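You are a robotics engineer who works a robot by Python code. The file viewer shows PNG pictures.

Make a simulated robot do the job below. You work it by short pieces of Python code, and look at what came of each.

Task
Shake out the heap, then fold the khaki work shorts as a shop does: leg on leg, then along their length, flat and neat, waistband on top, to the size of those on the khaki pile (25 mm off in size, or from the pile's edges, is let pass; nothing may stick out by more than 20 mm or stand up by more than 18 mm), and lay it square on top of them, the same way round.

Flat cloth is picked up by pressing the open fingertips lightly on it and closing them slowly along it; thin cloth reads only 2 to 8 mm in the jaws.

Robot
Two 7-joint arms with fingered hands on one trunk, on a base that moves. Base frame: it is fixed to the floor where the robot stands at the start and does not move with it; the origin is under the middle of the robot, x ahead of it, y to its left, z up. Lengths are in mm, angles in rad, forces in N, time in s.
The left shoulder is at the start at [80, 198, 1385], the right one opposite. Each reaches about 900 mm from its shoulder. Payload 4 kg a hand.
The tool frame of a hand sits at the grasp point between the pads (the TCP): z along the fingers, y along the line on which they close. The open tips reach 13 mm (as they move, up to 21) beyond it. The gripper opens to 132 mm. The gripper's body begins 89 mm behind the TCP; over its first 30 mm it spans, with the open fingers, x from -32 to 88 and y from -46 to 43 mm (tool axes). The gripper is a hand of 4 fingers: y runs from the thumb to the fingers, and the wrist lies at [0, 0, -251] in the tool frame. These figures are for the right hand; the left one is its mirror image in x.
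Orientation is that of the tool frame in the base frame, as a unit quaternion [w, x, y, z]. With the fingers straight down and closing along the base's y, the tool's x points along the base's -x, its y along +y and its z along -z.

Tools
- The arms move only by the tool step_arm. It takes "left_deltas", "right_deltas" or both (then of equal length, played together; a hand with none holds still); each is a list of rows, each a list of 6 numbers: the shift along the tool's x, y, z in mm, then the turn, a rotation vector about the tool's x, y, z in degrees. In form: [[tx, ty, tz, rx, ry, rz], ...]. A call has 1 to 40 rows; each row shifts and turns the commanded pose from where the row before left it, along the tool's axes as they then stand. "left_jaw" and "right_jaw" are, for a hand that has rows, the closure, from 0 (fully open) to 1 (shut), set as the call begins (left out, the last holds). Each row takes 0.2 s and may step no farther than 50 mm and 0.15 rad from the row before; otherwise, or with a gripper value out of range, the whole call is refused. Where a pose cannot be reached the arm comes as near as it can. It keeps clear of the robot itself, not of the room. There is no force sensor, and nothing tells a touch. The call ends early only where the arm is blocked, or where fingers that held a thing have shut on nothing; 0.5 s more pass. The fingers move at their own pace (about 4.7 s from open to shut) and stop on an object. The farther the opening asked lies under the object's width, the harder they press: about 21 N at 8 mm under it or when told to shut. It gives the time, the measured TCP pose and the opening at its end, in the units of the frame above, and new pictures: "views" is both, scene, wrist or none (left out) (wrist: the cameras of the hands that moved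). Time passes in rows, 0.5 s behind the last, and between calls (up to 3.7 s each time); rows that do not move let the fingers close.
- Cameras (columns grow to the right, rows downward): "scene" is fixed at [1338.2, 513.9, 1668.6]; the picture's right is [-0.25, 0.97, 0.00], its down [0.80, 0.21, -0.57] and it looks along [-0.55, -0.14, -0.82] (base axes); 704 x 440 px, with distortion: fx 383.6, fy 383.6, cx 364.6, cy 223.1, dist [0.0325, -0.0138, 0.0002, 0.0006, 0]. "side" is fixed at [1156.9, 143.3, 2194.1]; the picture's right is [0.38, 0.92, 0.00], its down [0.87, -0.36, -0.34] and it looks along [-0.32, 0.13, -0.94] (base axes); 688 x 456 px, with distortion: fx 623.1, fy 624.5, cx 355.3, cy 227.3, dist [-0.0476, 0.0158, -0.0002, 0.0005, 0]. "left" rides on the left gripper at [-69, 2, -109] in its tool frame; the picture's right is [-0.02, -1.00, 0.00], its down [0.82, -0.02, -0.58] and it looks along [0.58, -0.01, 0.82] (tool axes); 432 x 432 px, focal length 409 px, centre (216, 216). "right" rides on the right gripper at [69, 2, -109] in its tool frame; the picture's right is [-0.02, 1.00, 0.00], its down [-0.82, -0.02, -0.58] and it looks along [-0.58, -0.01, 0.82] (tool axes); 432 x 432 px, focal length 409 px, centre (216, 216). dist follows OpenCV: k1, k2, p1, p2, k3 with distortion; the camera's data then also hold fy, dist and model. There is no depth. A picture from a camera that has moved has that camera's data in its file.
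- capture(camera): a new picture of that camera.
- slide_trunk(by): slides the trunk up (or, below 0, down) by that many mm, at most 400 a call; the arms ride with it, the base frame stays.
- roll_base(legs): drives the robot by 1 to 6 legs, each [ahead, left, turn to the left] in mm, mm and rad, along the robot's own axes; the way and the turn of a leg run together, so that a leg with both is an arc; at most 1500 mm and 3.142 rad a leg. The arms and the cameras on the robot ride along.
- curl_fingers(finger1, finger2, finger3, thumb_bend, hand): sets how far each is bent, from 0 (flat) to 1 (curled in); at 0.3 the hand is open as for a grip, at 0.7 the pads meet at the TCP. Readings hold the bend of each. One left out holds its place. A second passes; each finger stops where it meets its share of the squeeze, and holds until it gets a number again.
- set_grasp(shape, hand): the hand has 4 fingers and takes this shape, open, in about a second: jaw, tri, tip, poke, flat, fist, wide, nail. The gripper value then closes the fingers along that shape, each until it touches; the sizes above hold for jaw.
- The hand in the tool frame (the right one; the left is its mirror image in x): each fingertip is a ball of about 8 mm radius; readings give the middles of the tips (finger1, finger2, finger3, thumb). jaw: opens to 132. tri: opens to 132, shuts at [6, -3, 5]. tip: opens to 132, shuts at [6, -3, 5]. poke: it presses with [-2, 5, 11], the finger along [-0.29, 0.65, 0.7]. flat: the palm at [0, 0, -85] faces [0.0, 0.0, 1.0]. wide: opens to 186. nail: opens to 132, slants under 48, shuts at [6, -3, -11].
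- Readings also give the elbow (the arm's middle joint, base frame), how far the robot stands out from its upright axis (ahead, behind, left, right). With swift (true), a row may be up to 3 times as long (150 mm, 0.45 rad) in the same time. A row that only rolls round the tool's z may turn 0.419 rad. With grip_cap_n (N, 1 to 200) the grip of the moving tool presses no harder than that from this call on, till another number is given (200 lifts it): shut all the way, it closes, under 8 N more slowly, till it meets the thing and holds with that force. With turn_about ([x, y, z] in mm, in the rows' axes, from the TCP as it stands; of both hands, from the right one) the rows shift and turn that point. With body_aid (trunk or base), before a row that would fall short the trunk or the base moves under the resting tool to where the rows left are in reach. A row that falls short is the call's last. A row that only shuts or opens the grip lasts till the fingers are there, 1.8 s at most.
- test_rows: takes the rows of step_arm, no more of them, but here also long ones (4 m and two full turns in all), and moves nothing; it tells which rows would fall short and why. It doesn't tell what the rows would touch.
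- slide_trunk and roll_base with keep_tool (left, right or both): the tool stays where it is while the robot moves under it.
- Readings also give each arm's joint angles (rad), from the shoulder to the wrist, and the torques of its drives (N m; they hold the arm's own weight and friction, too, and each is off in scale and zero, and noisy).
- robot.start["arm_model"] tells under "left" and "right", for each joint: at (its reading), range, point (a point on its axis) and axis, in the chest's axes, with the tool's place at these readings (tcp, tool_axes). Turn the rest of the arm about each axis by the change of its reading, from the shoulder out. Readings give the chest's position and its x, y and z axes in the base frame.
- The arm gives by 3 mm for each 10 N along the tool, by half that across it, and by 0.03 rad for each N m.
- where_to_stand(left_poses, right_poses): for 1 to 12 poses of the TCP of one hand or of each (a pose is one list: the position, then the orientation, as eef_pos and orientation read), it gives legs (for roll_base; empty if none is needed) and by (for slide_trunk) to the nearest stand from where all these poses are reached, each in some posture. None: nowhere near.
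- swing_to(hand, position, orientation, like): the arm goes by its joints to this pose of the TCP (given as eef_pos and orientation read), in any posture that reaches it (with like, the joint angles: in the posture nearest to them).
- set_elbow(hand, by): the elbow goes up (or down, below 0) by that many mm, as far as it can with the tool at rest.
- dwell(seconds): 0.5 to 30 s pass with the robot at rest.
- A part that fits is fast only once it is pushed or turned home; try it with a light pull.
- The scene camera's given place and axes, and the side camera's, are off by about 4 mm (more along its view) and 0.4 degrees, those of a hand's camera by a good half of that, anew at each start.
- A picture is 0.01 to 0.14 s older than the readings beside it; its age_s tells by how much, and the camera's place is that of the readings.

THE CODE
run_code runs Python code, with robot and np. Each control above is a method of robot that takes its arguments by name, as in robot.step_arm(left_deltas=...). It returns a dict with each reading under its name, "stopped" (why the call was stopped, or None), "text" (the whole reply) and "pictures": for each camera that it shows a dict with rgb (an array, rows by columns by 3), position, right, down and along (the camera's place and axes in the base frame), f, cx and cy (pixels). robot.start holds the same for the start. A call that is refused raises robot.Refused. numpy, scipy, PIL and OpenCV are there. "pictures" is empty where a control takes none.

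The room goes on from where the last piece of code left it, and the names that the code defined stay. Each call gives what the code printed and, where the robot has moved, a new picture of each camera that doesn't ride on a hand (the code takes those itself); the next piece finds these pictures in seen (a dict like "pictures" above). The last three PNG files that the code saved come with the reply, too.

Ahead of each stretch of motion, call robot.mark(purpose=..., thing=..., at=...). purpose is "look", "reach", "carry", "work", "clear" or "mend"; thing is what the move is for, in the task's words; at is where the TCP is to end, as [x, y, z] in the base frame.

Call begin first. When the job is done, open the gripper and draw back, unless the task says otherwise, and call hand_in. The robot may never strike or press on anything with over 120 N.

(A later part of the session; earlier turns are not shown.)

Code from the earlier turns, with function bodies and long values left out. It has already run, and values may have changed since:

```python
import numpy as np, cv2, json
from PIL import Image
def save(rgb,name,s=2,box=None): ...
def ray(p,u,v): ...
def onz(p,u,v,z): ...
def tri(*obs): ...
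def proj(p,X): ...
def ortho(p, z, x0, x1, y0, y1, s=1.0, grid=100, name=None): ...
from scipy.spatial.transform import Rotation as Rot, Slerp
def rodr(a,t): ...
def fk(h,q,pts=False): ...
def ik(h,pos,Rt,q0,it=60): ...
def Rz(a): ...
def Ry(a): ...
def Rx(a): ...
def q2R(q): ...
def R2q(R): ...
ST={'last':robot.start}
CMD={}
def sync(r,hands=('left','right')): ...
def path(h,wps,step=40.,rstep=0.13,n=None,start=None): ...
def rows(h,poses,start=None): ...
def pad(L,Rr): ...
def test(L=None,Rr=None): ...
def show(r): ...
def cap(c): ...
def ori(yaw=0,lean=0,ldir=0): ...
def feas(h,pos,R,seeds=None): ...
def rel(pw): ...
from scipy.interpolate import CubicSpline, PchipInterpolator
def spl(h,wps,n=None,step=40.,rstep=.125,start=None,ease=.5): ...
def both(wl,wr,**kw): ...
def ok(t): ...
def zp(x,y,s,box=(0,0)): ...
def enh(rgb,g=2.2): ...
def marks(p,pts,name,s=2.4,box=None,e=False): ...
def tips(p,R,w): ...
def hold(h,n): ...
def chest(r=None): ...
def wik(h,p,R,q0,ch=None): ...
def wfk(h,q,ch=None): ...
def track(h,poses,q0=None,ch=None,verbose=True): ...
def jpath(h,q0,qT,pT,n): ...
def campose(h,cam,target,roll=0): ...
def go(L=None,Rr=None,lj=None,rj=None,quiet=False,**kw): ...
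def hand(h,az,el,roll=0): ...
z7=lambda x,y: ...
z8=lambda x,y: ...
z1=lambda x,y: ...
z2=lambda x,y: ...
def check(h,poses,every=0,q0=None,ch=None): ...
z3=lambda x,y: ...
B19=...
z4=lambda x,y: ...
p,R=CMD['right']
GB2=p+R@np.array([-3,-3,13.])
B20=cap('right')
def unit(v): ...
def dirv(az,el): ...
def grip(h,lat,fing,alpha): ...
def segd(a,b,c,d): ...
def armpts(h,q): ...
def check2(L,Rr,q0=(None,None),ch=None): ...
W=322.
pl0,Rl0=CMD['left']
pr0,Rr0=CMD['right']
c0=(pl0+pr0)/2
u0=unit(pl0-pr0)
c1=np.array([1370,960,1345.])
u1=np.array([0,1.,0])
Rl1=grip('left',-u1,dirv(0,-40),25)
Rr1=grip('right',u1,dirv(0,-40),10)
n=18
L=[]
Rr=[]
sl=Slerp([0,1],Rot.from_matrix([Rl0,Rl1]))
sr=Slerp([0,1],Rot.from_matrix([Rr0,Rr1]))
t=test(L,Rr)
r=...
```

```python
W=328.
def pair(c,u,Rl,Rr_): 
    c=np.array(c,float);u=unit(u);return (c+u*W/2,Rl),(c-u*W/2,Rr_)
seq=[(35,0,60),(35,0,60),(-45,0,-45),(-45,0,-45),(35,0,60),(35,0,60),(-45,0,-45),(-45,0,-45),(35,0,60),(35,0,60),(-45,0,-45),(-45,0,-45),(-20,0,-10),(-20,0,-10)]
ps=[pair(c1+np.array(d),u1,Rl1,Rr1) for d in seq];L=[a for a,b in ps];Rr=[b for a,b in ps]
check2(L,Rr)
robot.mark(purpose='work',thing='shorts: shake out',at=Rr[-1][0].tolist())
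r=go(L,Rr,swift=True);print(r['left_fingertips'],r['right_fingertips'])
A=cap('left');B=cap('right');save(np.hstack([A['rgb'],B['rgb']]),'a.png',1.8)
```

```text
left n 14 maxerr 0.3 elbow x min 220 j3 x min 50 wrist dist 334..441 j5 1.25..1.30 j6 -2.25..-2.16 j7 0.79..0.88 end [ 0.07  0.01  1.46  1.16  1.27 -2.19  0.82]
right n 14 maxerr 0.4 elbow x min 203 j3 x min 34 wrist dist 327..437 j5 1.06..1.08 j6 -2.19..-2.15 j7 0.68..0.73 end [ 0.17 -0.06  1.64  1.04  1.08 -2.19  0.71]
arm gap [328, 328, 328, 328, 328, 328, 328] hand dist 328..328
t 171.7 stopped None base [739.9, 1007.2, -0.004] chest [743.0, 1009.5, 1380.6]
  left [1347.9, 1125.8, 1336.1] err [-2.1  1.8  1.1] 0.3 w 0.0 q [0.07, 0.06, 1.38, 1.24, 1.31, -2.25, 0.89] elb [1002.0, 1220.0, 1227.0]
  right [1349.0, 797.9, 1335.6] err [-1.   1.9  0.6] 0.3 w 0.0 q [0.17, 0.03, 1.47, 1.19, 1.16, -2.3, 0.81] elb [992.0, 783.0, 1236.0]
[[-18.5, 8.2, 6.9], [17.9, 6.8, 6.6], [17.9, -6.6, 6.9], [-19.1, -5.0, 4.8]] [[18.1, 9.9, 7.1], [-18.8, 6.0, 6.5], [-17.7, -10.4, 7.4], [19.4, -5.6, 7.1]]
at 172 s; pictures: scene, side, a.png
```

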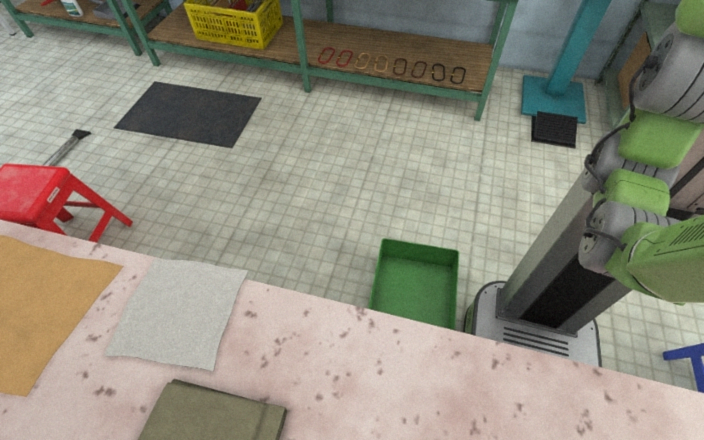

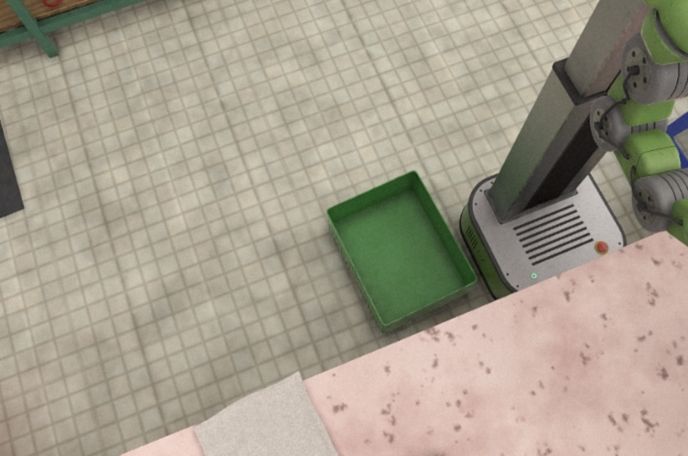

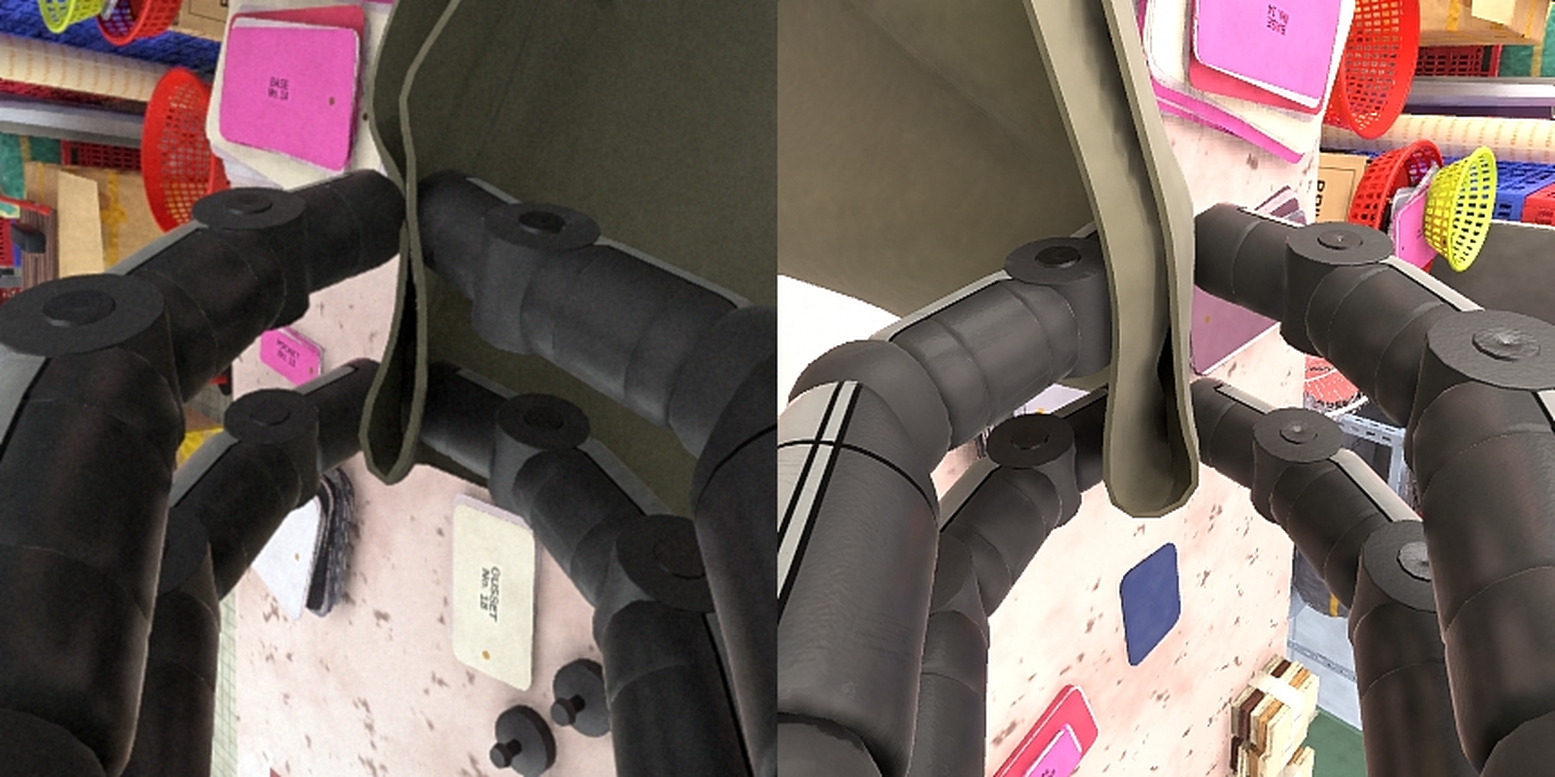

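```python
CRATE=np.array([(345,355),(345,714),(832,738),(835,378)],float)
LEG1=np.array([(1018,54),(1018,118),(1082,118),(1082,54)],float);LEG2=LEG1+[0,684]
ROLLS=np.array([(1125,985),(1125,2000),(1700,2000),(1700,985)],float)
STOOL=np.array([(520,1595),(520,2000),(900,2000),(900,1595)],float)
def polyd(A,B):
    def pd(P,Q):
        m=1e9
        for p in P:
            if cv2.pointPolygonTest(Q.astype(np.float32),(float(p[0]),float(p[1])),False)>=0: return -1
            m=min(m,-cv2.pointPolygonTest(Q.astype(np.float32),(float(p[0]),float(p[1])),True))
        return m
    return min(pd(A,B),pd(B,A))
def room(x,y,th,hw=240):
    c,s=np.cos(th),np.sin(th);Bx=np.array([(hw,hw),(hw,-hw),(-hw,-hw),(-hw,hw)])@np.array([[c,s],[-s,c]])+[x,y]
    return {k:round(polyd(Bx,P_)) for k,P_ in dict(crate=CRATE,leg1=LEG1,leg2=LEG2,rolls=ROLLS,stool=STOOL).items()}
def simlegs(b,legs):
    x,y,th=b;mins={}
    for a,l,t in legs:
        for i in range(40):
            th+=t/80;x+=(a*np.cos(th)-l*np.sin(th))/40;y+=(a*np.sin(th)+l*np.cos(th))/40;th+=t/80
            for k,v in room(x,y,th).items(): mins[k]=min(mins.get(k,1e9),v)
    return np.round([x,y,th],3),mins
def leg_to(b,tgt):
    t=tgt[2]-b[2];d=np.array(tgt[:2])-np.array(b[:2]);a=b[2]+t/2;k=1 if abs(t)<1e-6 else (t/2)/np.sin(t/2)
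    return [float(k*(d[0]*np.cos(a)+d[1]*np.sin(a))),float(k*(-d[0]*np.sin(a)+d[1]*np.cos(a))),float(t)]
def basenow():
    r=ST['last'];b=r['robot x, y, heading'];C=np.array(r['chest axes'])
    return np.array([b[0],b[1],np.arctan2(C[0][1],C[0][0])])
b=basenow();print(b)
tg=[750,1090,np.radians(-25)]
print(simlegs(b,[leg_to(b,tg)]))
mid=[742,1060,np.radians(-6)];print(simlegs(b,[leg_to(b,mid),leg_to(mid,tg)]))
print(room(750,1270,tg[2]))
chH=(np.array([tg[0]+3,tg[1]+2,1382.]),Rz(-25))
Tm=lambda pose:(chH[0]+Rz(-25)@(pose[0]-chest()[0]),Rz(-25)@pose[1])
XC=1268
def lay(y,z,el,al,ar,azl=0):
    u=np.array([1.,0,0]);f=dirv(-90,el)
    return (np.array([XC+W/2,y,z]),grip('left',-u,f,al)),(np.array([XC-W/2,y,z]),grip('right',u,f,ar))
s0=(Tm(CMD['left']),Tm(CMD['right']));print(s0[0][0],s0[1][0])
def pairpath(start,wps,n,ease=.5):
    """wps: list of (leftpose,rightpose); keeps the hands' distance"""
    A=[start]+list(wps);C=np.array([(a[0]+b[0])/2 for a,b in A]);U=np.array([a[0]-b[0] for a,b in A]);Wd=np.linalg.norm(U,axis=1)
    d=[max(np.linalg.norm(A[i+1][k][0]-A[i][k][0])/40 for k in (0,1)) for i in range(len(A)-1)]
    d=[max(d[i],*[np.linalg.norm(Rot.from_matrix(A[i][k][1].T@A[i+1][k][1]).as_rotvec())/.125 for k in (0,1)],1e-3) for i in range(len(d))]
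    s=np.r_[0,np.cumsum(d)];u=np.arange(1,n+1)/n;u=u-ease*.5*np.sin(2*np.pi*u)/(2*np.pi);t=np.clip(u*s[-1],0,s[-1])
    f=lambda Y:PchipInterpolator(s,Y,axis=0)(t)
    c=f(C);uu=f(U);uu=uu/np.linalg.norm(uu,axis=1)[:,None]*f(Wd)[:,None]
    RL=Slerp(s,Rot.from_matrix([a[1] for a,b in A]))(t).as_matrix();RR=Slerp(s,Rot.from_matrix([b[1] for a,b in A]))(t).as_matrix()
    L=list(zip(c+uu/2,RL));Rr=list(zip(c-uu/2,RR))
    for k,Pp in enumerate((L,Rr)):
        rw=np.array(rows('left',Pp,start=start[k]));m=(np.linalg.norm(rw[:,:3],axis=1).max(),np.linalg.norm(rw[:,3:],axis=1).max())
        if m[0]>49.5 or m[1]>8.55: print('ROW TOO LONG',k,np.round(m,1))
    return L,Rr
S1=lay(590,1290,-25,-5,10)
L1,R1=pairpath(s0,[S1],14);QL,QR=check2(L1,R1,ch=chH)
L2,R2=pairpath(S1,[lay(690,1205,-30,0,10),lay(850,990,-45,0,10),lay(1000,800,-55,0,10)],24);QL2,QR2=check2(L2,R2,q0=(QL[-1],QR[-1]),ch=chH)
```

```text
[ 7.39900000e+02  1.00720000e+03 -2.39999539e-03]
(array([ 7.50e+02,  1.09e+03, -4.36e-01]), {'crate': 30, 'leg1': 648, 'leg2': 41, 'rolls': 56, 'stool': 186})
(array([ 7.50e+02,  1.09e+03, -4.36e-01]), {'crate': 30, 'leg1': 651, 'leg2': 39, 'rolls': 56, 'stool': 186})
{'crate': 216, 'leg1': 847, 'leg2': 213, 'rolls': 56, 'stool': 6}
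[1351.5186177   939.24295674 1336.4       ] [1212.89982785  641.97400259 1336.4       ]
left n 14 maxerr 7.6 elbow x min 269 j3 x min 98 wrist dist 379..645 j5 1.11..1.28 j6 -2.19..-1.04 j7 -0.85..0.81 end [-0.26  1.68 -0.27  0.22  1.21 -1.04 -0.85]
right n 14 maxerr 0.0 elbow x min 201 j3 x min 40 wrist dist 283..351 j5 -0.27..1.09 j6 -2.29..-2.16 j7 0.82..1.35 end [-0.24 -0.15  1.14  1.6  -0.27 -2.17  1.35]
arm gap [328, 328, 328, 328, 328, 291, 244] hand dist 327..328
left n 24 maxerr 21.4 elbow x min 352 j3 x min 215 wrist dist 632..646 j5 1.04..1.39 j6 -1.31..-1.08 j7 -1.53..-0.78 end [ 0.26  1.   -0.24  0.28  1.04 -1.21 -1.43]
right n 24 maxerr 0.0 elbow x min 112 j3 x min 29 wrist dist 321..561 j5 -0.27..0.16 j6 -2.56..-2.05 j7 1.41..2.91 end [-1.13  0.02  0.5   0.89  0.11 -2.05  2.91]
arm gap [223, 224, 222, 218, 217, 220, 227, 237, 248, 258, 263, 235] hand dist 328..328
at 172 s; pictures: none, as the robot has not moved
```

```python
tg=[765,1100,np.radians(-25)];print(simlegs(b,[leg_to(b,tg)]),room(765,1255,tg[2]))
chH=(np.array([tg[0]+3,tg[1]+2,1382.]),Rz(-25));s0=(Tm(CMD['left']),Tm(CMD['right']))
XC=1248
S1=lay(575,1290,-22,-12,15)
L1,R1=pairpath(s0,[S1],14);QL,QR=check2(L1,R1,ch=chH)
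for yend in (1000,1030):
  L2,R2=pairpath(S1,[lay(680,1205,-28,-10,15),lay(850,1000,-42,-8,20),lay(yend,800,-52,-5,20)],24);QL2,QR2=check2(L2,R2,q0=(QL[-1],QR[-1]),ch=chH)
```

```text
(array([ 7.65e+02,  1.10e+03, -4.36e-01]), {'crate': 30, 'leg1': 650, 'leg2': 41, 'rolls': 41, 'stool': 176}) {'crate': 204, 'leg1': 829, 'leg2': 192, 'rolls': 41, 'stool': 21}
left n 14 maxerr 0.4 elbow x min 268 j3 x min 96 wrist dist 376..623 j5 0.93..1.27 j6 -2.19..-1.06 j7 -0.48..0.81 end [-0.36  1.14  0.22  0.57  0.96 -1.06 -0.48]
right n 14 maxerr 0.0 elbow x min 177 j3 x min 27 wrist dist 255..350 j5 -0.21..1.10 j6 -2.29..-2.00 j7 0.82..1.17 end [-0.11 -0.27  1.08  1.84 -0.21 -2.    1.17]
arm gap [328, 328, 328, 328, 328, 308, 269] hand dist 327..328
left n 24 maxerr 0.0 elbow x min 254 j3 x min 127 wrist dist 542..613 j5 0.97..1.14 j6 -1.55..-1.12 j7 -1.18..-0.39 end [ 0.24  0.43  0.13  0.76  1.08 -1.38 -1.18]
right n 24 maxerr 0.0 elbow x min 67 j3 x min 9 wrist dist 267..530 j5 -0.28..-0.01 j6 -2.35..-2.02 j7 1.22..2.96 end [-1.25 -0.16  0.45  1.13 -0.03 -2.02  2.96]
arm gap [249, 246, 240, 232, 220, 200, 180, 162, 148, 144, 149, 164] hand dist 328..328
left n 24 maxerr 0.0 elbow x min 248 j3 x min 125 wrist dist 543..612 j5 0.97..1.15 j6 -1.55..-1.12 j7 -1.20..-0.39 end [ 0.3   0.4   0.15  0.79  1.1  -1.44 -1.2 ]
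right n 24 maxerr 6.6 elbow x min 66 j3 x min 9 wrist dist 267..541 j5 -0.28..0.02 j6 -2.35..-2.03 j7 1.23..2.98 end [-1.29 -0.09  0.42  1.09 -0.   -2.04  2.98]
arm gap [249, 246, 240, 231, 218, 198, 178, 157, 141, 136, 140, 154] hand dist 328..328
at 172 s; pictures: none, as the robot has not moved
```

```python
def lay(y,z,ell,al,elr,ar):
    u=np.array([1.,0,0])
    return (np.array([XC+W/2,y,z]),grip('left',-u,dirv(-90,ell),al)),(np.array([XC-W/2,y,z]),grip('right',u,dirv(-90,elr),ar))
S1=lay(575,1290,-22,-12,-35,25)
L1,R1=pairpath(s0,[S1],14);QL,QR=check2(L1,R1,ch=chH)
for yend in (1000,1030):
  L2,R2=pairpath(S1,[lay(680,1205,-30,-10,-48,25),lay(850,1000,-45,-6,-72,15),lay(yend,800,-58,0,-75,12)],24);QL2,QR2=check2(L2,R2,q0=(QL[-1],QR[-1]),ch=chH)
  print(QR2[::4].round(2))
```

```text
left n 14 maxerr 0.4 elbow x min 268 j3 x min 96 wrist dist 376..623 j5 0.93..1.27 j6 -2.19..-1.06 j7 -0.48..0.81 end [-0.36  1.14  0.22  0.57  0.96 -1.06 -0.48]
right n 14 maxerr 0.5 elbow x min 176 j3 x min 18 wrist dist 253..352 j5 0.30..1.13 j6 -2.30..-2.17 j7 0.83..1.26 end [ 0.08 -0.36  1.31  1.77  0.3  -2.17  1.26]
arm gap [328, 328, 328, 328, 328, 326, 323] hand dist 327..328
left n 24 maxerr 0.0 elbow x min 275 j3 x min 137 wrist dist 547..623 j5 0.96..1.14 j6 -1.62..-1.13 j7 -1.10..-0.37 end [ 0.21  0.54  0.11  0.66  1.   -1.46 -1.1 ]
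right n 24 maxerr 0.5 elbow x min 59 j3 x min -31 wrist dist 229..474 j5 0.23..0.46 j6 -2.36..-1.80 j7 1.32..2.69 end [-1.   -0.44  0.82  1.15  0.23 -1.8   2.69]
arm gap [316, 318, 316, 310, 298, 285, 270, 251, 221, 199, 187, 186] hand dist 328..328
[[ 0.04 -0.41  1.32  1.79  0.3  -2.21  1.32]
 [-0.14 -0.6   1.33  1.87  0.32 -2.3   1.6 ]
 [-0.36 -0.77  1.31  1.84  0.35 -2.36  1.96]
 [-0.53 -0.83  1.25  1.69  0.44 -2.3   2.28]
 [-0.74 -0.74  1.09  1.51  0.36 -2.1   2.48]
 [-0.91 -0.58  0.93  1.3   0.28 -1.92  2.62]]
left n 24 maxerr 0.0 elbow x min 270 j3 x min 135 wrist dist 548..618 j5 0.97..1.14 j6 -1.63..-1.13 j7 -1.11..-0.37 end [ 0.27  0.5   0.13  0.7   1.02 -1.52 -1.11]
right n 24 maxerr 0.0 elbow x min 59 j3 x min -31 wrist dist 229..486 j5 0.24..0.46 j6 -2.36..-1.82 j7 1.32..2.77 end [-1.07 -0.38  0.82  1.08  0.24 -1.82  2.77]
arm gap [316, 318, 316, 309, 297, 284, 268, 245, 213, 188, 174, 171] hand dist 328..328
[[ 0.04 -0.41  1.32  1.79  0.3  -2.21  1.32]
 [-0.15 -0.61  1.33  1.87  0.32 -2.3   1.61]
 [-0.37 -0.77  1.31  1.84  0.36 -2.36  1.98]
 [-0.54 -0.82  1.24  1.68  0.44 -2.28  2.3 ]
 [-0.78 -0.72  1.08  1.48  0.36 -2.09  2.53]
 [-0.98 -0.54  0.93  1.25  0.28 -1.93  2.69]]
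at 172 s; pictures: none, as the robot has not moved
```

```python
HD=-38
mid=[745,1065,np.radians(-8)];tg=[755,1105,np.radians(HD)];print(simlegs(b,[leg_to(b,tg)]),simlegs(b,[leg_to(b,mid),leg_to(mid,tg)]),room(755,1245,tg[2]))
chH=(np.array([tg[0]+3,tg[1]+2,1382.]),Rz(HD))
Tm=lambda pose:(chH[0]+Rz(HD)@(pose[0]-chest()[0]),Rz(HD)@pose[1])
s0=(Tm(CMD['left']),Tm(CMD['right']));print(s0[0][0],s0[1][0])
XC=1252
S1=lay(560,1290,-22,-12,-32,25)
L1,R1=pairpath(s0,[S1],12);QL,QR=check2(L1,R1,ch=chH)
for yend in (980,1010):
  L2,R2=pairpath(S1,[lay(665,1205,-30,-10,-42,25),lay(830,1000,-45,-4,-66,15),lay(yend,800,-58,5,-75,15)],24);QL2,QR2=check2(L2,R2,q0=(QL[-1],QR[-1]),ch=chH)
  print(QR2[::4].round(2))
```

```text
(array([ 7.550000e+02,  1.105001e+03, -6.630000e-01]), {'crate': 20, 'leg1': 643, 'leg2': 42, 'rolls': 33, 'stool': 153}) (array([ 7.550e+02,  1.105e+03, -6.630e-01]), {'crate': 29, 'leg1': 650, 'leg2': 39, 'rolls': 33, 'stool': 153}) {'crate': 172, 'leg1': 821, 'leg2': 240, 'rolls': 33, 'stool': 13}
[1306.81576636  823.52071577 1336.4       ] [1104.87880246  565.05318858 1336.4       ]
left n 12 maxerr 0.5 elbow x min 270 j3 x min 99 wrist dist 380..599 j5 0.94..1.27 j6 -2.18..-1.16 j7 -0.37..0.80 end [-0.13  0.97  0.35  0.71  0.95 -1.16 -0.37]
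right n 12 maxerr 0.4 elbow x min 214 j3 x min 50 wrist dist 308..355 j5 0.15..1.11 j6 -2.28..-1.99 j7 0.82..1.19 end [-0.18 -0.15  1.19  1.58  0.15 -1.99  1.19]
arm gap [328, 328, 328, 328, 327, 323] hand dist 327..328
left n 24 maxerr 0.5 elbow x min 260 j3 x min 128 wrist dist 532..627 j5 0.96..1.19 j6 -1.72..-1.22 j7 -1.10..-0.31 end [ 0.46  0.58  0.09  0.62  1.05 -1.56 -1.1 ]
right n 24 maxerr 0.5 elbow x min 97 j3 x min 11 wrist dist 293..495 j5 0.13..0.34 j6 -2.25..-1.67 j7 1.24..2.49 end [-1.07 -0.3   0.72  1.12  0.16 -1.67  2.49]
arm gap [314, 312, 307, 298, 286, 269, 249, 227, 203, 190, 188, 199] hand dist 328..328
[[-0.22 -0.19  1.2   1.6   0.15 -2.02  1.24]
 [-0.39 -0.36  1.2   1.69  0.13 -2.11  1.47]
 [-0.57 -0.49  1.19  1.65  0.19 -2.23  1.82]
 [-0.71 -0.54  1.14  1.51  0.31 -2.24  2.16]
 [-0.87 -0.5   0.99  1.38  0.28 -2.04  2.33]
 [-1.   -0.4   0.83  1.24  0.21 -1.82  2.43]]
left n 24 maxerr 0.5 elbow x min 255 j3 x min 126 wrist dist 533..623 j5 0.96..1.20 j6 -1.73..-1.22 j7 -1.11..-0.31 end [ 0.52  0.54  0.12  0.65  1.06 -1.62 -1.11]
right n 24 maxerr 0.0 elbow x min 98 j3 x min 11 wrist dist 293..505 j5 0.13..0.34 j6 -2.25..-1.70 j7 1.24..2.57 end [-1.15 -0.26  0.71  1.07  0.16 -1.7   2.57]
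arm gap [314, 312, 307, 298, 285, 267, 246, 220, 195, 180, 176, 184] hand dist 328..328
[[-0.22 -0.19  1.2   1.6   0.15 -2.02  1.24]
 [-0.39 -0.36  1.2   1.69  0.13 -2.11  1.48]
 [-0.57 -0.49  1.18  1.65  0.19 -2.23  1.83]
 [-0.72 -0.53  1.13  1.5   0.32 -2.23  2.17]
 [-0.9  -0.49  0.98  1.36  0.28 -2.03  2.37]
 [-1.06 -0.37  0.82  1.2   0.21 -1.84  2.5 ]]
at 172 s; pictures: none, as the robot has not moved
```

```python
robot.mark(purpose='carry',thing='shorts: to the start of the lay-down',at=[XC-W/2,530,1300])
b=basenow();r=robot.roll_base(legs=[leg_to(b,mid),leg_to(mid,tg)]);ST['last']=r;sync(r);show(r)
b=basenow();print(b,room(*b))
if not r['stopped']:
    s0=(CMD['left'],CMD['right'])
    S1=lay(530,1305,-22,-14,-32,25)
    L1,R1=pairpath(s0,[S1],14,ease=1.);QL,QR=check2(L1,R1);t=test(L1,R1)
    if ok(t): go(L1,R1)
```

```text
t 175.5 stopped None base [757.9, 1107.7, -0.668] chest [757.7, 1104.0, 1380.6]
  left [1306.3, 823.1, 1335.2] err [0. 0. 0.] 0.0 w 0.0 q [0.07, 0.06, 1.37, 1.24, 1.31, -2.25, 0.88] elb [1091.0, 1111.0, 1227.0]
  right [1105.7, 563.7, 1334.6] err [0. 0. 0.] 0.0 w 0.0 q [0.17, 0.03, 1.46, 1.19, 1.15, -2.3, 0.81] elb [814.0, 773.0, 1236.0]
[ 7.57900000e+02  1.10770000e+03 -6.65323319e-01] {'crate': 34, 'leg1': 689, 'leg2': 153, 'rolls': 30, 'stool': 150}
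left n 14 maxerr 0.3 elbow x min 266 j3 x min 95 wrist dist 374..614 j5 0.86..1.28 j6 -2.21..-1.07 j7 -0.37..0.84 end [-0.17  1.1   0.28  0.62  0.86 -1.07 -0.37]
right n 14 maxerr 0.4 elbow x min 230 j3 x min 61 wrist dist 322..358 j5 0.21..1.12 j6 -2.28..-1.99 j7 0.81..1.15 end [-0.11 -0.06  1.21  1.5   0.21 -1.99  1.15]
arm gap [328, 328, 328, 328, 328, 324, 320] hand dist 327..328
every row is in reach
left fingertips at the last pose, as now bent (base frame): [[1401.0, 517.0, 1309.0], [1435.0, 526.0, 1311.0], [1435.0, 532.0, 1299.0], [1399.0, 523.0, 1296.0]]
right fingertips at the last pose, as now bent (base frame): [[1105.0, 528.0, 1315.0], [1073.0, 517.0, 1304.0], [1073.0, 526.0, 1291.0], [1105.0, 536.0, 1302.0]]
t 179.2 stopped None base [758.0, 1107.7, -0.668] chest [758.7, 1103.1, 1380.6]
  left [1415.9, 529.0, 1304.6] err [-0.1 -1.  -0.4] 0.5 w 0.0 q [-0.17, 1.09, 0.31, 0.6, 0.86, -1.08, -0.36] elb [1155.0, 976.0, 1308.0]
  right [1088.5, 530.6, 1304.3] err [ 0.5  0.6 -0.7] 0.3 w 0.0 q [-0.11, -0.09, 1.24, 1.49, 0.2, -1.99, 1.15] elb [827.0, 822.0, 1178.0]
at 179 s; pictures: scene, side
```

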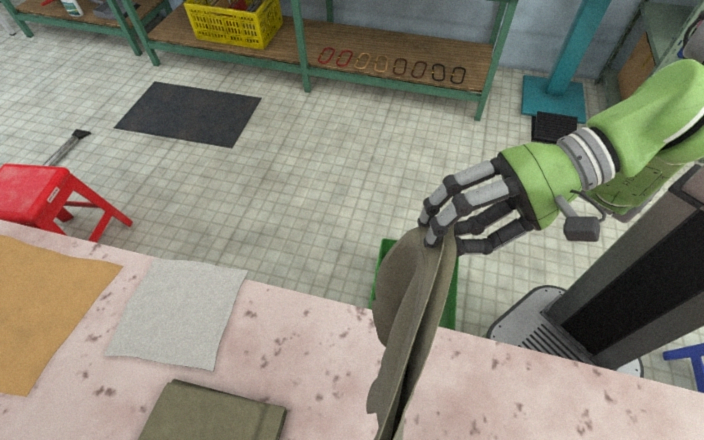

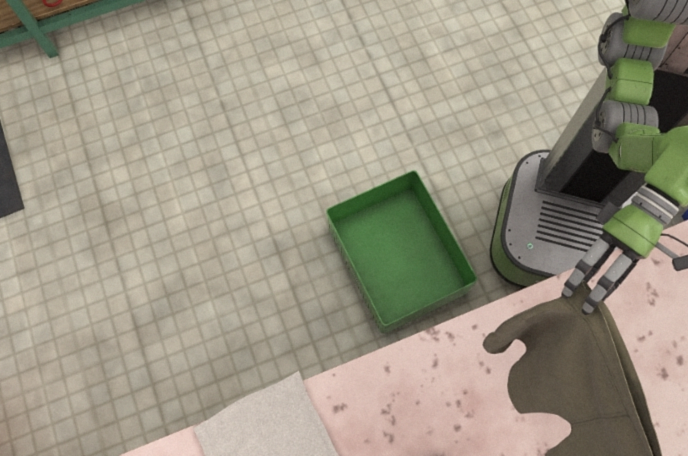

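```python
save(seen['side']['rgb'],'a.png',4,(460,270,688,456))
s0=(CMD['left'],CMD['right'])
L2,R2=pairpath(s0,[lay(555,1240,-26,-13,-36,25),lay(665,1175,-32,-10,-44,25),lay(835,1000,-45,-4,-66,15),lay(995,800,-58,5,-75,15)],26,ease=.8)
check2(L2,R2);t=test(L2,R2)
if ok(t):
    robot.mark(purpose='work',thing='shorts: lay them out flat',at=R2[-1][0].tolist())
    go(L2,R2)
```

```text
left n 26 maxerr 0.4 elbow x min 254 j3 x min 122 wrist dist 530..623 j5 0.86..1.21 j6 -1.75..-1.08 j7 -1.10..-0.35 end [ 0.5   0.53  0.14  0.63  1.06 -1.61 -1.1 ]
right n 26 maxerr 0.5 elbow x min 98 j3 x min 8 wrist dist 296..500 j5 0.13..0.33 j6 -2.23..-1.68 j7 1.16..2.54 end [-1.12 -0.29  0.74  1.07  0.16 -1.68  2.54]
arm gap [313, 311, 310, 307, 299, 284, 263, 239, 209, 187, 176, 178, 189] hand dist 328..328
every row is in reach
left fingertips at the last pose, as now bent (base frame): [[1398.0, 986.0, 800.0], [1434.0, 985.0, 797.0], [1434.0, 997.0, 790.0], [1397.0, 998.0, 793.0]]
right fingertips at the last pose, as now bent (base frame): [[1107.0, 986.0, 801.0], [1072.0, 988.0, 791.0], [1072.0, 1003.0, 788.0], [1107.0, 1001.0, 797.0]]
t 189.3 stopped None base [758.0, 1107.7, -0.668] chest [757.9, 1106.7, 1379.7]
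  left [1416.2, 996.3, 800.1] err [0.2 1.3 0.1] 0.3 w 0.0 q [0.5, 0.52, 0.18, 0.61, 1.06, -1.61, -1.09] elb [1155.0, 1177.0, 1128.0]
  right [1088.4, 995.7, 800.2] err [0.4 0.7 0.2] 0.5 w 0.0 q [-1.12, -0.3, 0.78, 1.04, 0.16, -1.68, 2.54] elb [750.0, 928.0, 1087.0]
at 189 s; pictures: scene, side, a.png
```

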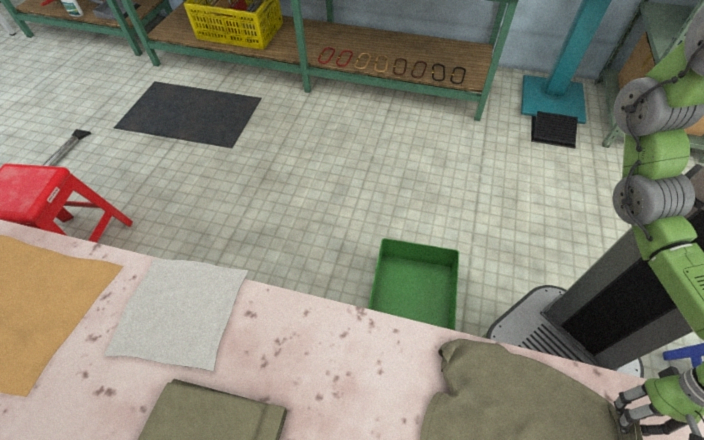

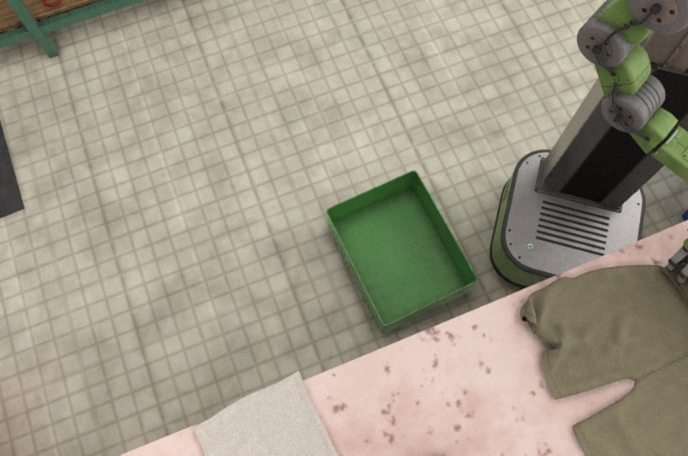

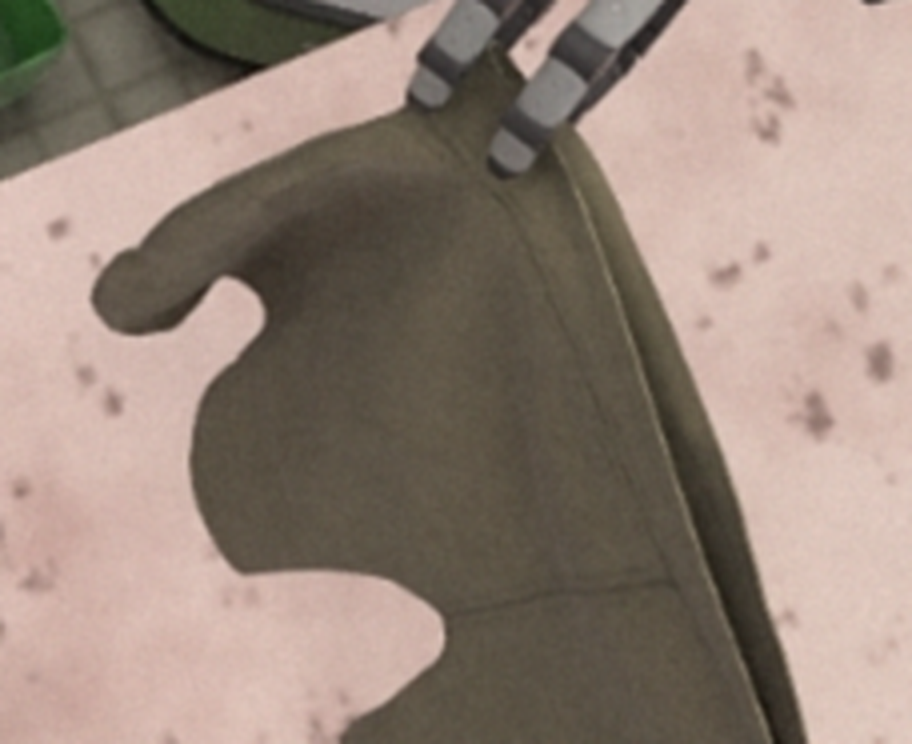

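```python
D8=cap('side');S8=cap('scene')
a=ortho(D8,757,900,1450,450,1100,1.3,grid=50);b_=ortho(S8,757,900,1450,450,1100,1.3,grid=50)
Image.fromarray(np.hstack([a,b_])).save('a.png')
save(enh(D8['rgb'],1.5),'b.png',6,(500,250,688,456))
A=cap('left');B=cap('right');save(np.hstack([A['rgb'],B['rgb']]),'c.png',1.8)
```

```text
at 191 s; pictures: a.png, b.png, c.png
```

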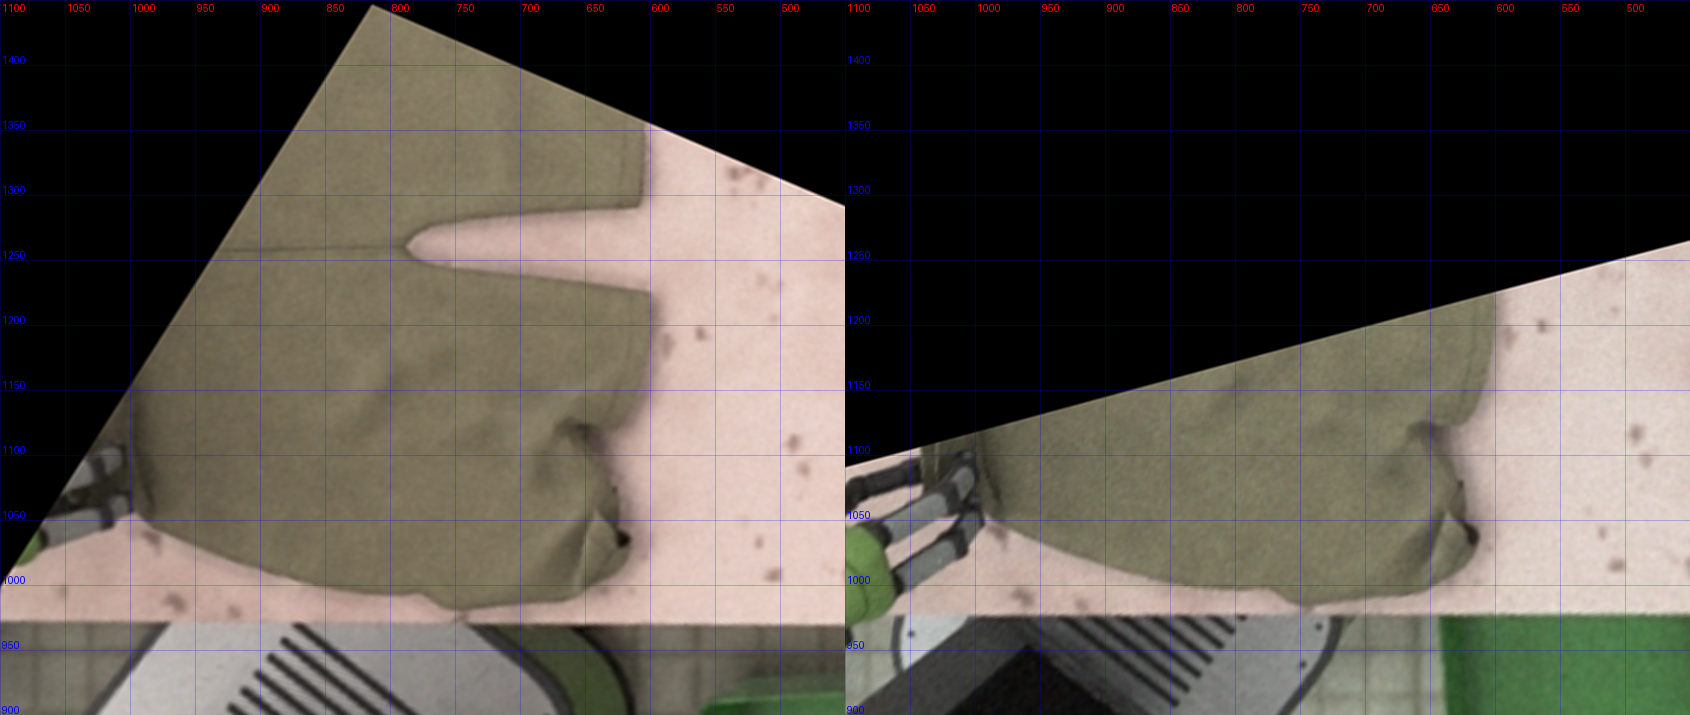

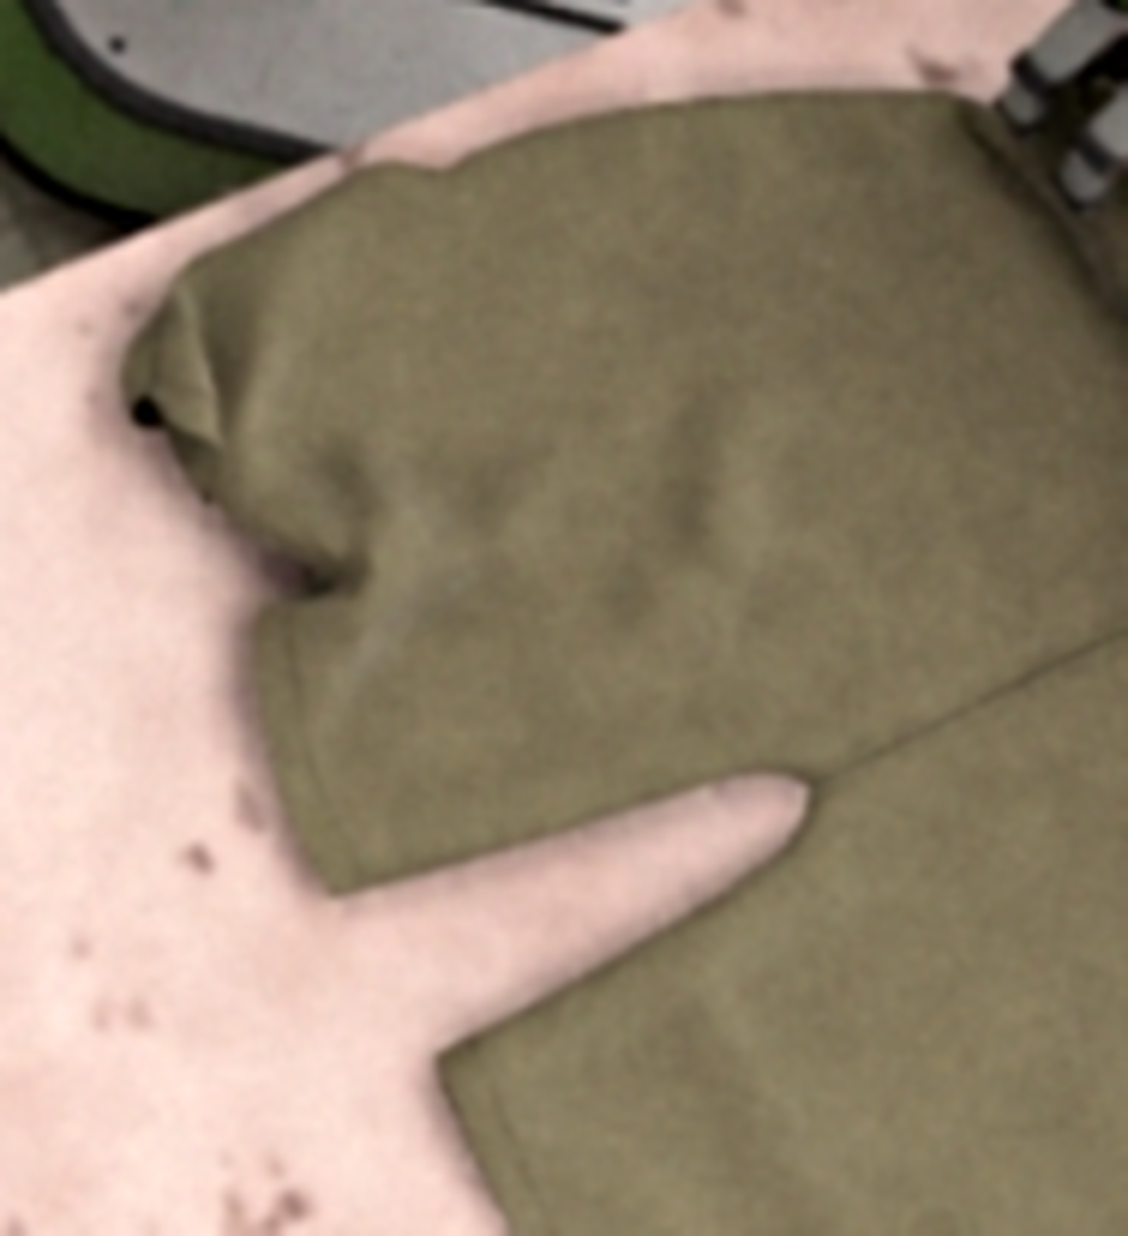

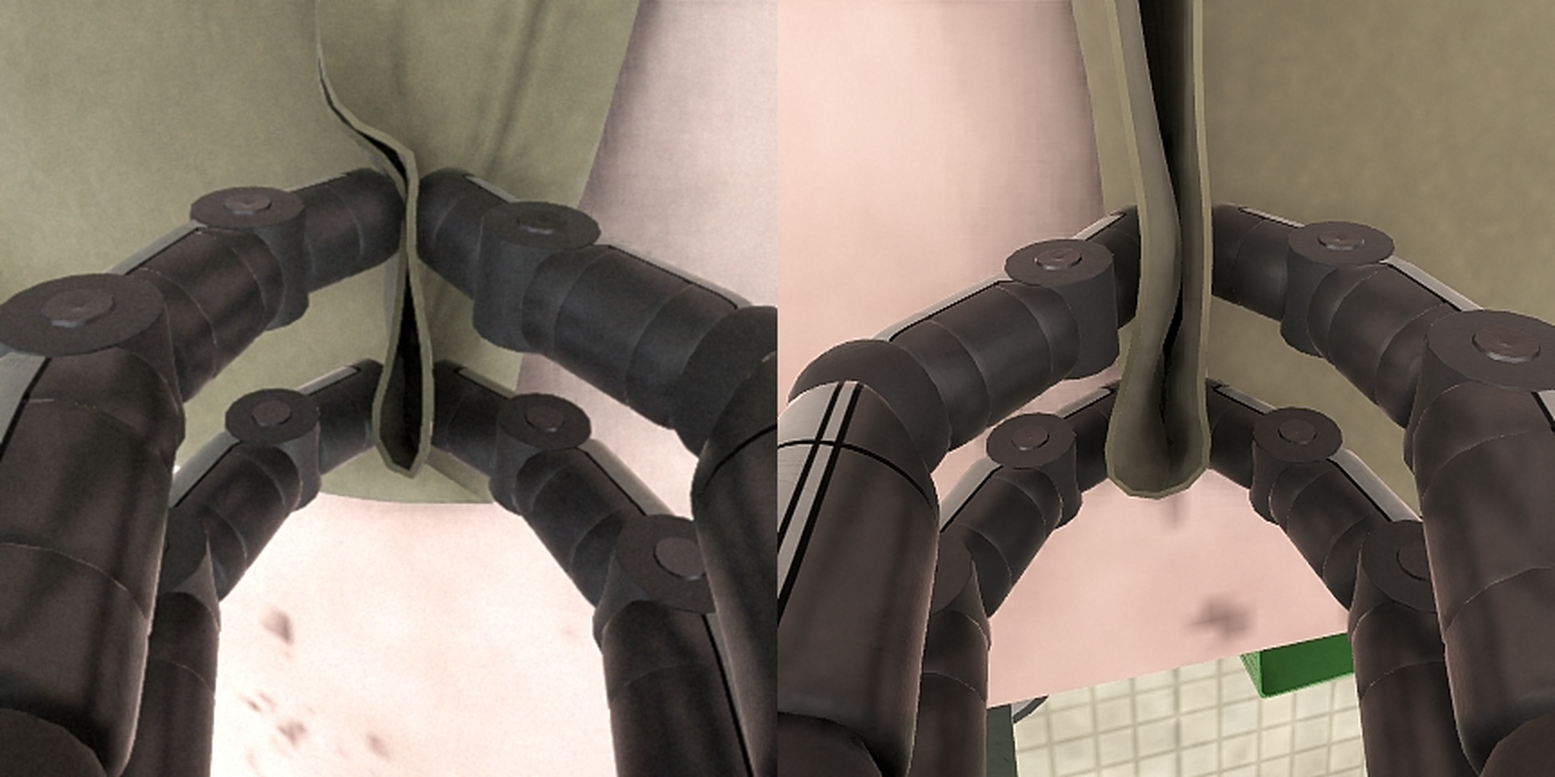

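```python
b=basenow();tg2=[b[0]-3,b[1]+128,b[2]];print(simlegs(b,[leg_to(b,tg2)]))
robot.mark(purpose='work',thing='shorts: drag them flat',at=[1085,1124,800])
r=robot.roll_base(legs=[leg_to(b,tg2)]);ST['last']=r;sync(r);show(r)
D8=cap('side');S8=cap('scene')
a=ortho(D8,757,900,1450,550,1200,1.3,grid=50);b_=ortho(S8,757,900,1450,550,1200,1.3,grid=50)
Image.fromarray(np.hstack([a,b_])).save('a.png')
```

```text
(array([ 7.5500e+02,  1.2357e+03, -6.6500e-01]), {'crate': 38, 'leg1': 692, 'leg2': 155, 'rolls': 30, 'stool': 22})
t 192.8 stopped None base [748.1, 1226.5, -0.665] chest [752.7, 1233.2, 1379.6]
  left [1410.9, 1122.8, 799.9] err [0. 0. 0.] 0.0 w 0.0 q [0.5, 0.52, 0.18, 0.61, 1.06, -1.61, -1.09] elb [1149.0, 1300.0, 1128.0]
  right [1083.6, 1121.7, 800.1] err [0. 0. 0.] 0.0 w 0.0 q [-1.12, -0.3, 0.78, 1.04, 0.15, -1.68, 2.54] elb [744.0, 1051.0, 1087.0]
at 194 s; pictures: scene, side, a.png
```

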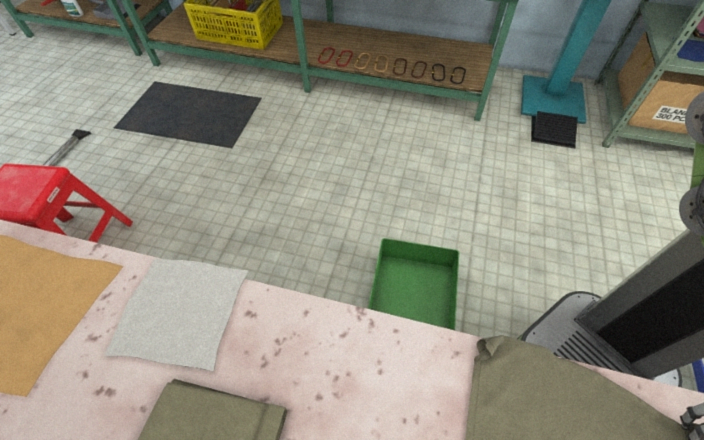

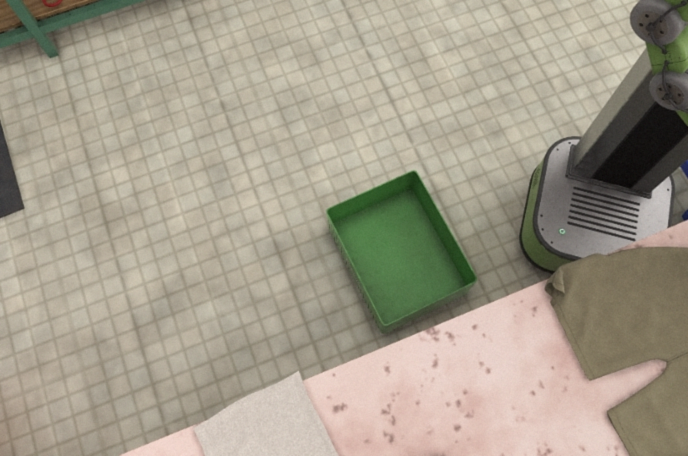

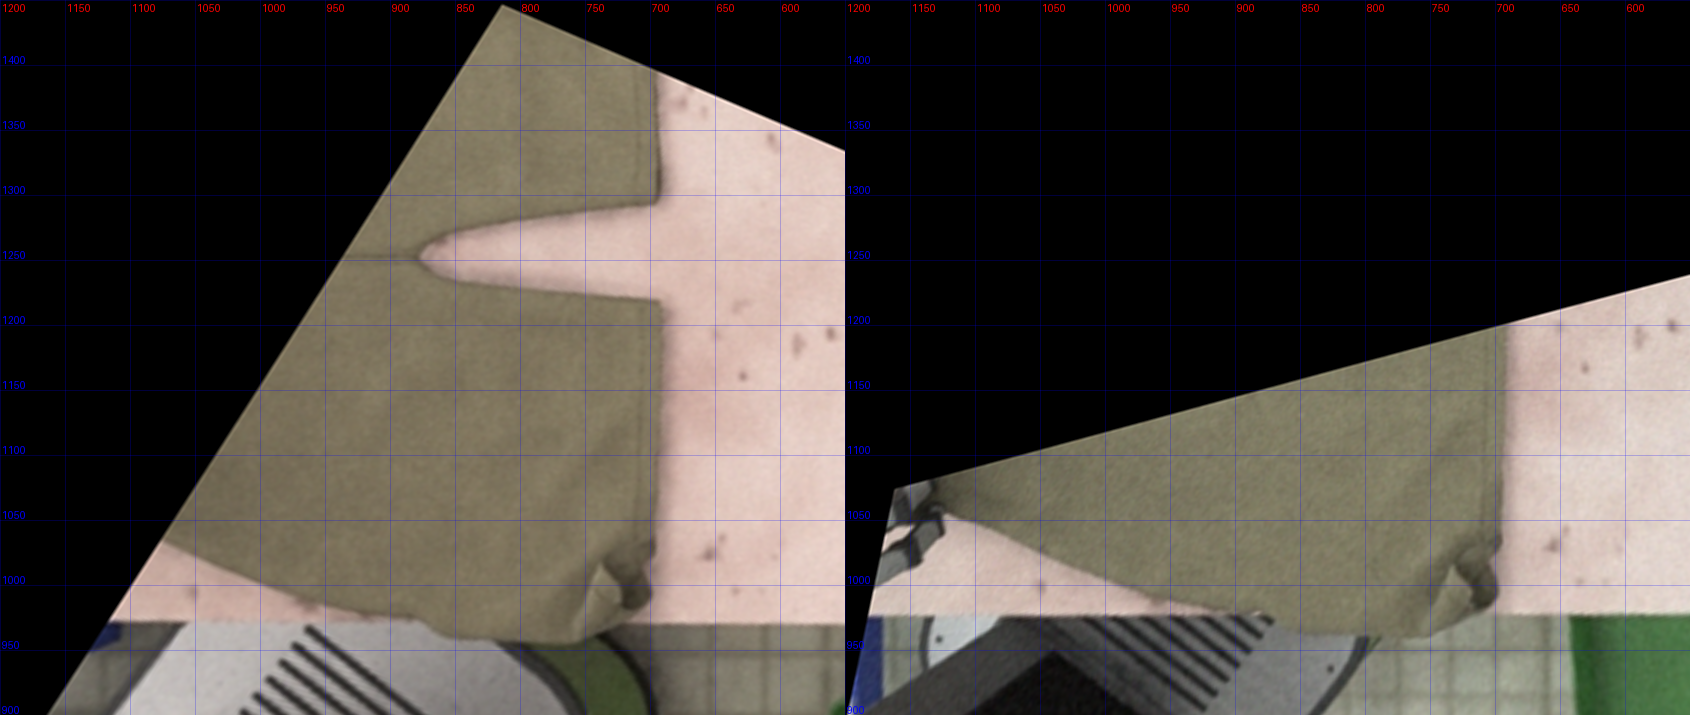

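```python
(pl,Rl),(pr,Rr_)=CMD['left'],CMD['right']
d1=np.array([0,14,-17.])
L=path('left',[(pl+d1,None,2)]);Rr=path('right',[(pr+d1+[0,0,-3],None,2)])
robot.mark(purpose='work',thing='shorts: set the waistband down',at=Rr[-1][0].tolist())
go(L,Rr,quiet=True)
robot.mark(purpose='clear',thing='shorts: waistband',at=(pr+[0,50,90]).tolist())
L=hold('left',5)+spl('left',[(pl+d1+[0,28,8],None),(pl+d1+[0,45,100],None)],n=6)
Rr=hold('right',5)+spl('right',[(pr+d1+[0,22,10],None),(pr+d1+[0,25,100],None)],n=6)
check2(L,Rr)
r=go(L,Rr,lj=0.68,rj=0.68)
A=cap('left');B=cap('right');save(np.hstack([A['rgb'],B['rgb']]),'c.png',1.8)
```

```text
left n 11 maxerr 0.4 elbow x min 235 j3 x min 118 wrist dist 573..632 j5 1.04..1.24 j6 -2.03..-1.55 j7 -1.18..-0.84 end [ 0.62  0.29  0.49  0.81  1.24 -2.03 -0.84]
right n 11 maxerr 0.5 elbow x min 105 j3 x min 60 wrist dist 463..520 j5 0.12..0.29 j6 -1.99..-1.62 j7 2.58..2.71 end [-1.21 -0.33  0.96  1.08  0.29 -1.99  2.71]
arm gap [212, 212, 212, 184, 149, 125] hand dist 327..327
t 198.4 stopped None base [748.0, 1226.2, -0.665] chest [752.0, 1229.9, 1379.6]
  left [1410.2, 1179.6, 883.5] err [-0.7 -2.2  0.6] 0.2 w 42.4 q [0.61, 0.28, 0.51, 0.81, 1.24, -2.03, -0.83] elb [1125.0, 1327.0, 1126.0]
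  right [1081.9, 1159.7, 883.5] err [-1.7 -1.   0.4] 0.4 w 43.5 q [-1.21, -0.34, 0.98, 1.08, 0.29, -1.98, 2.7] elb [752.0, 1063.0, 1108.0]
at 198 s; pictures: scene, side, c.png
```

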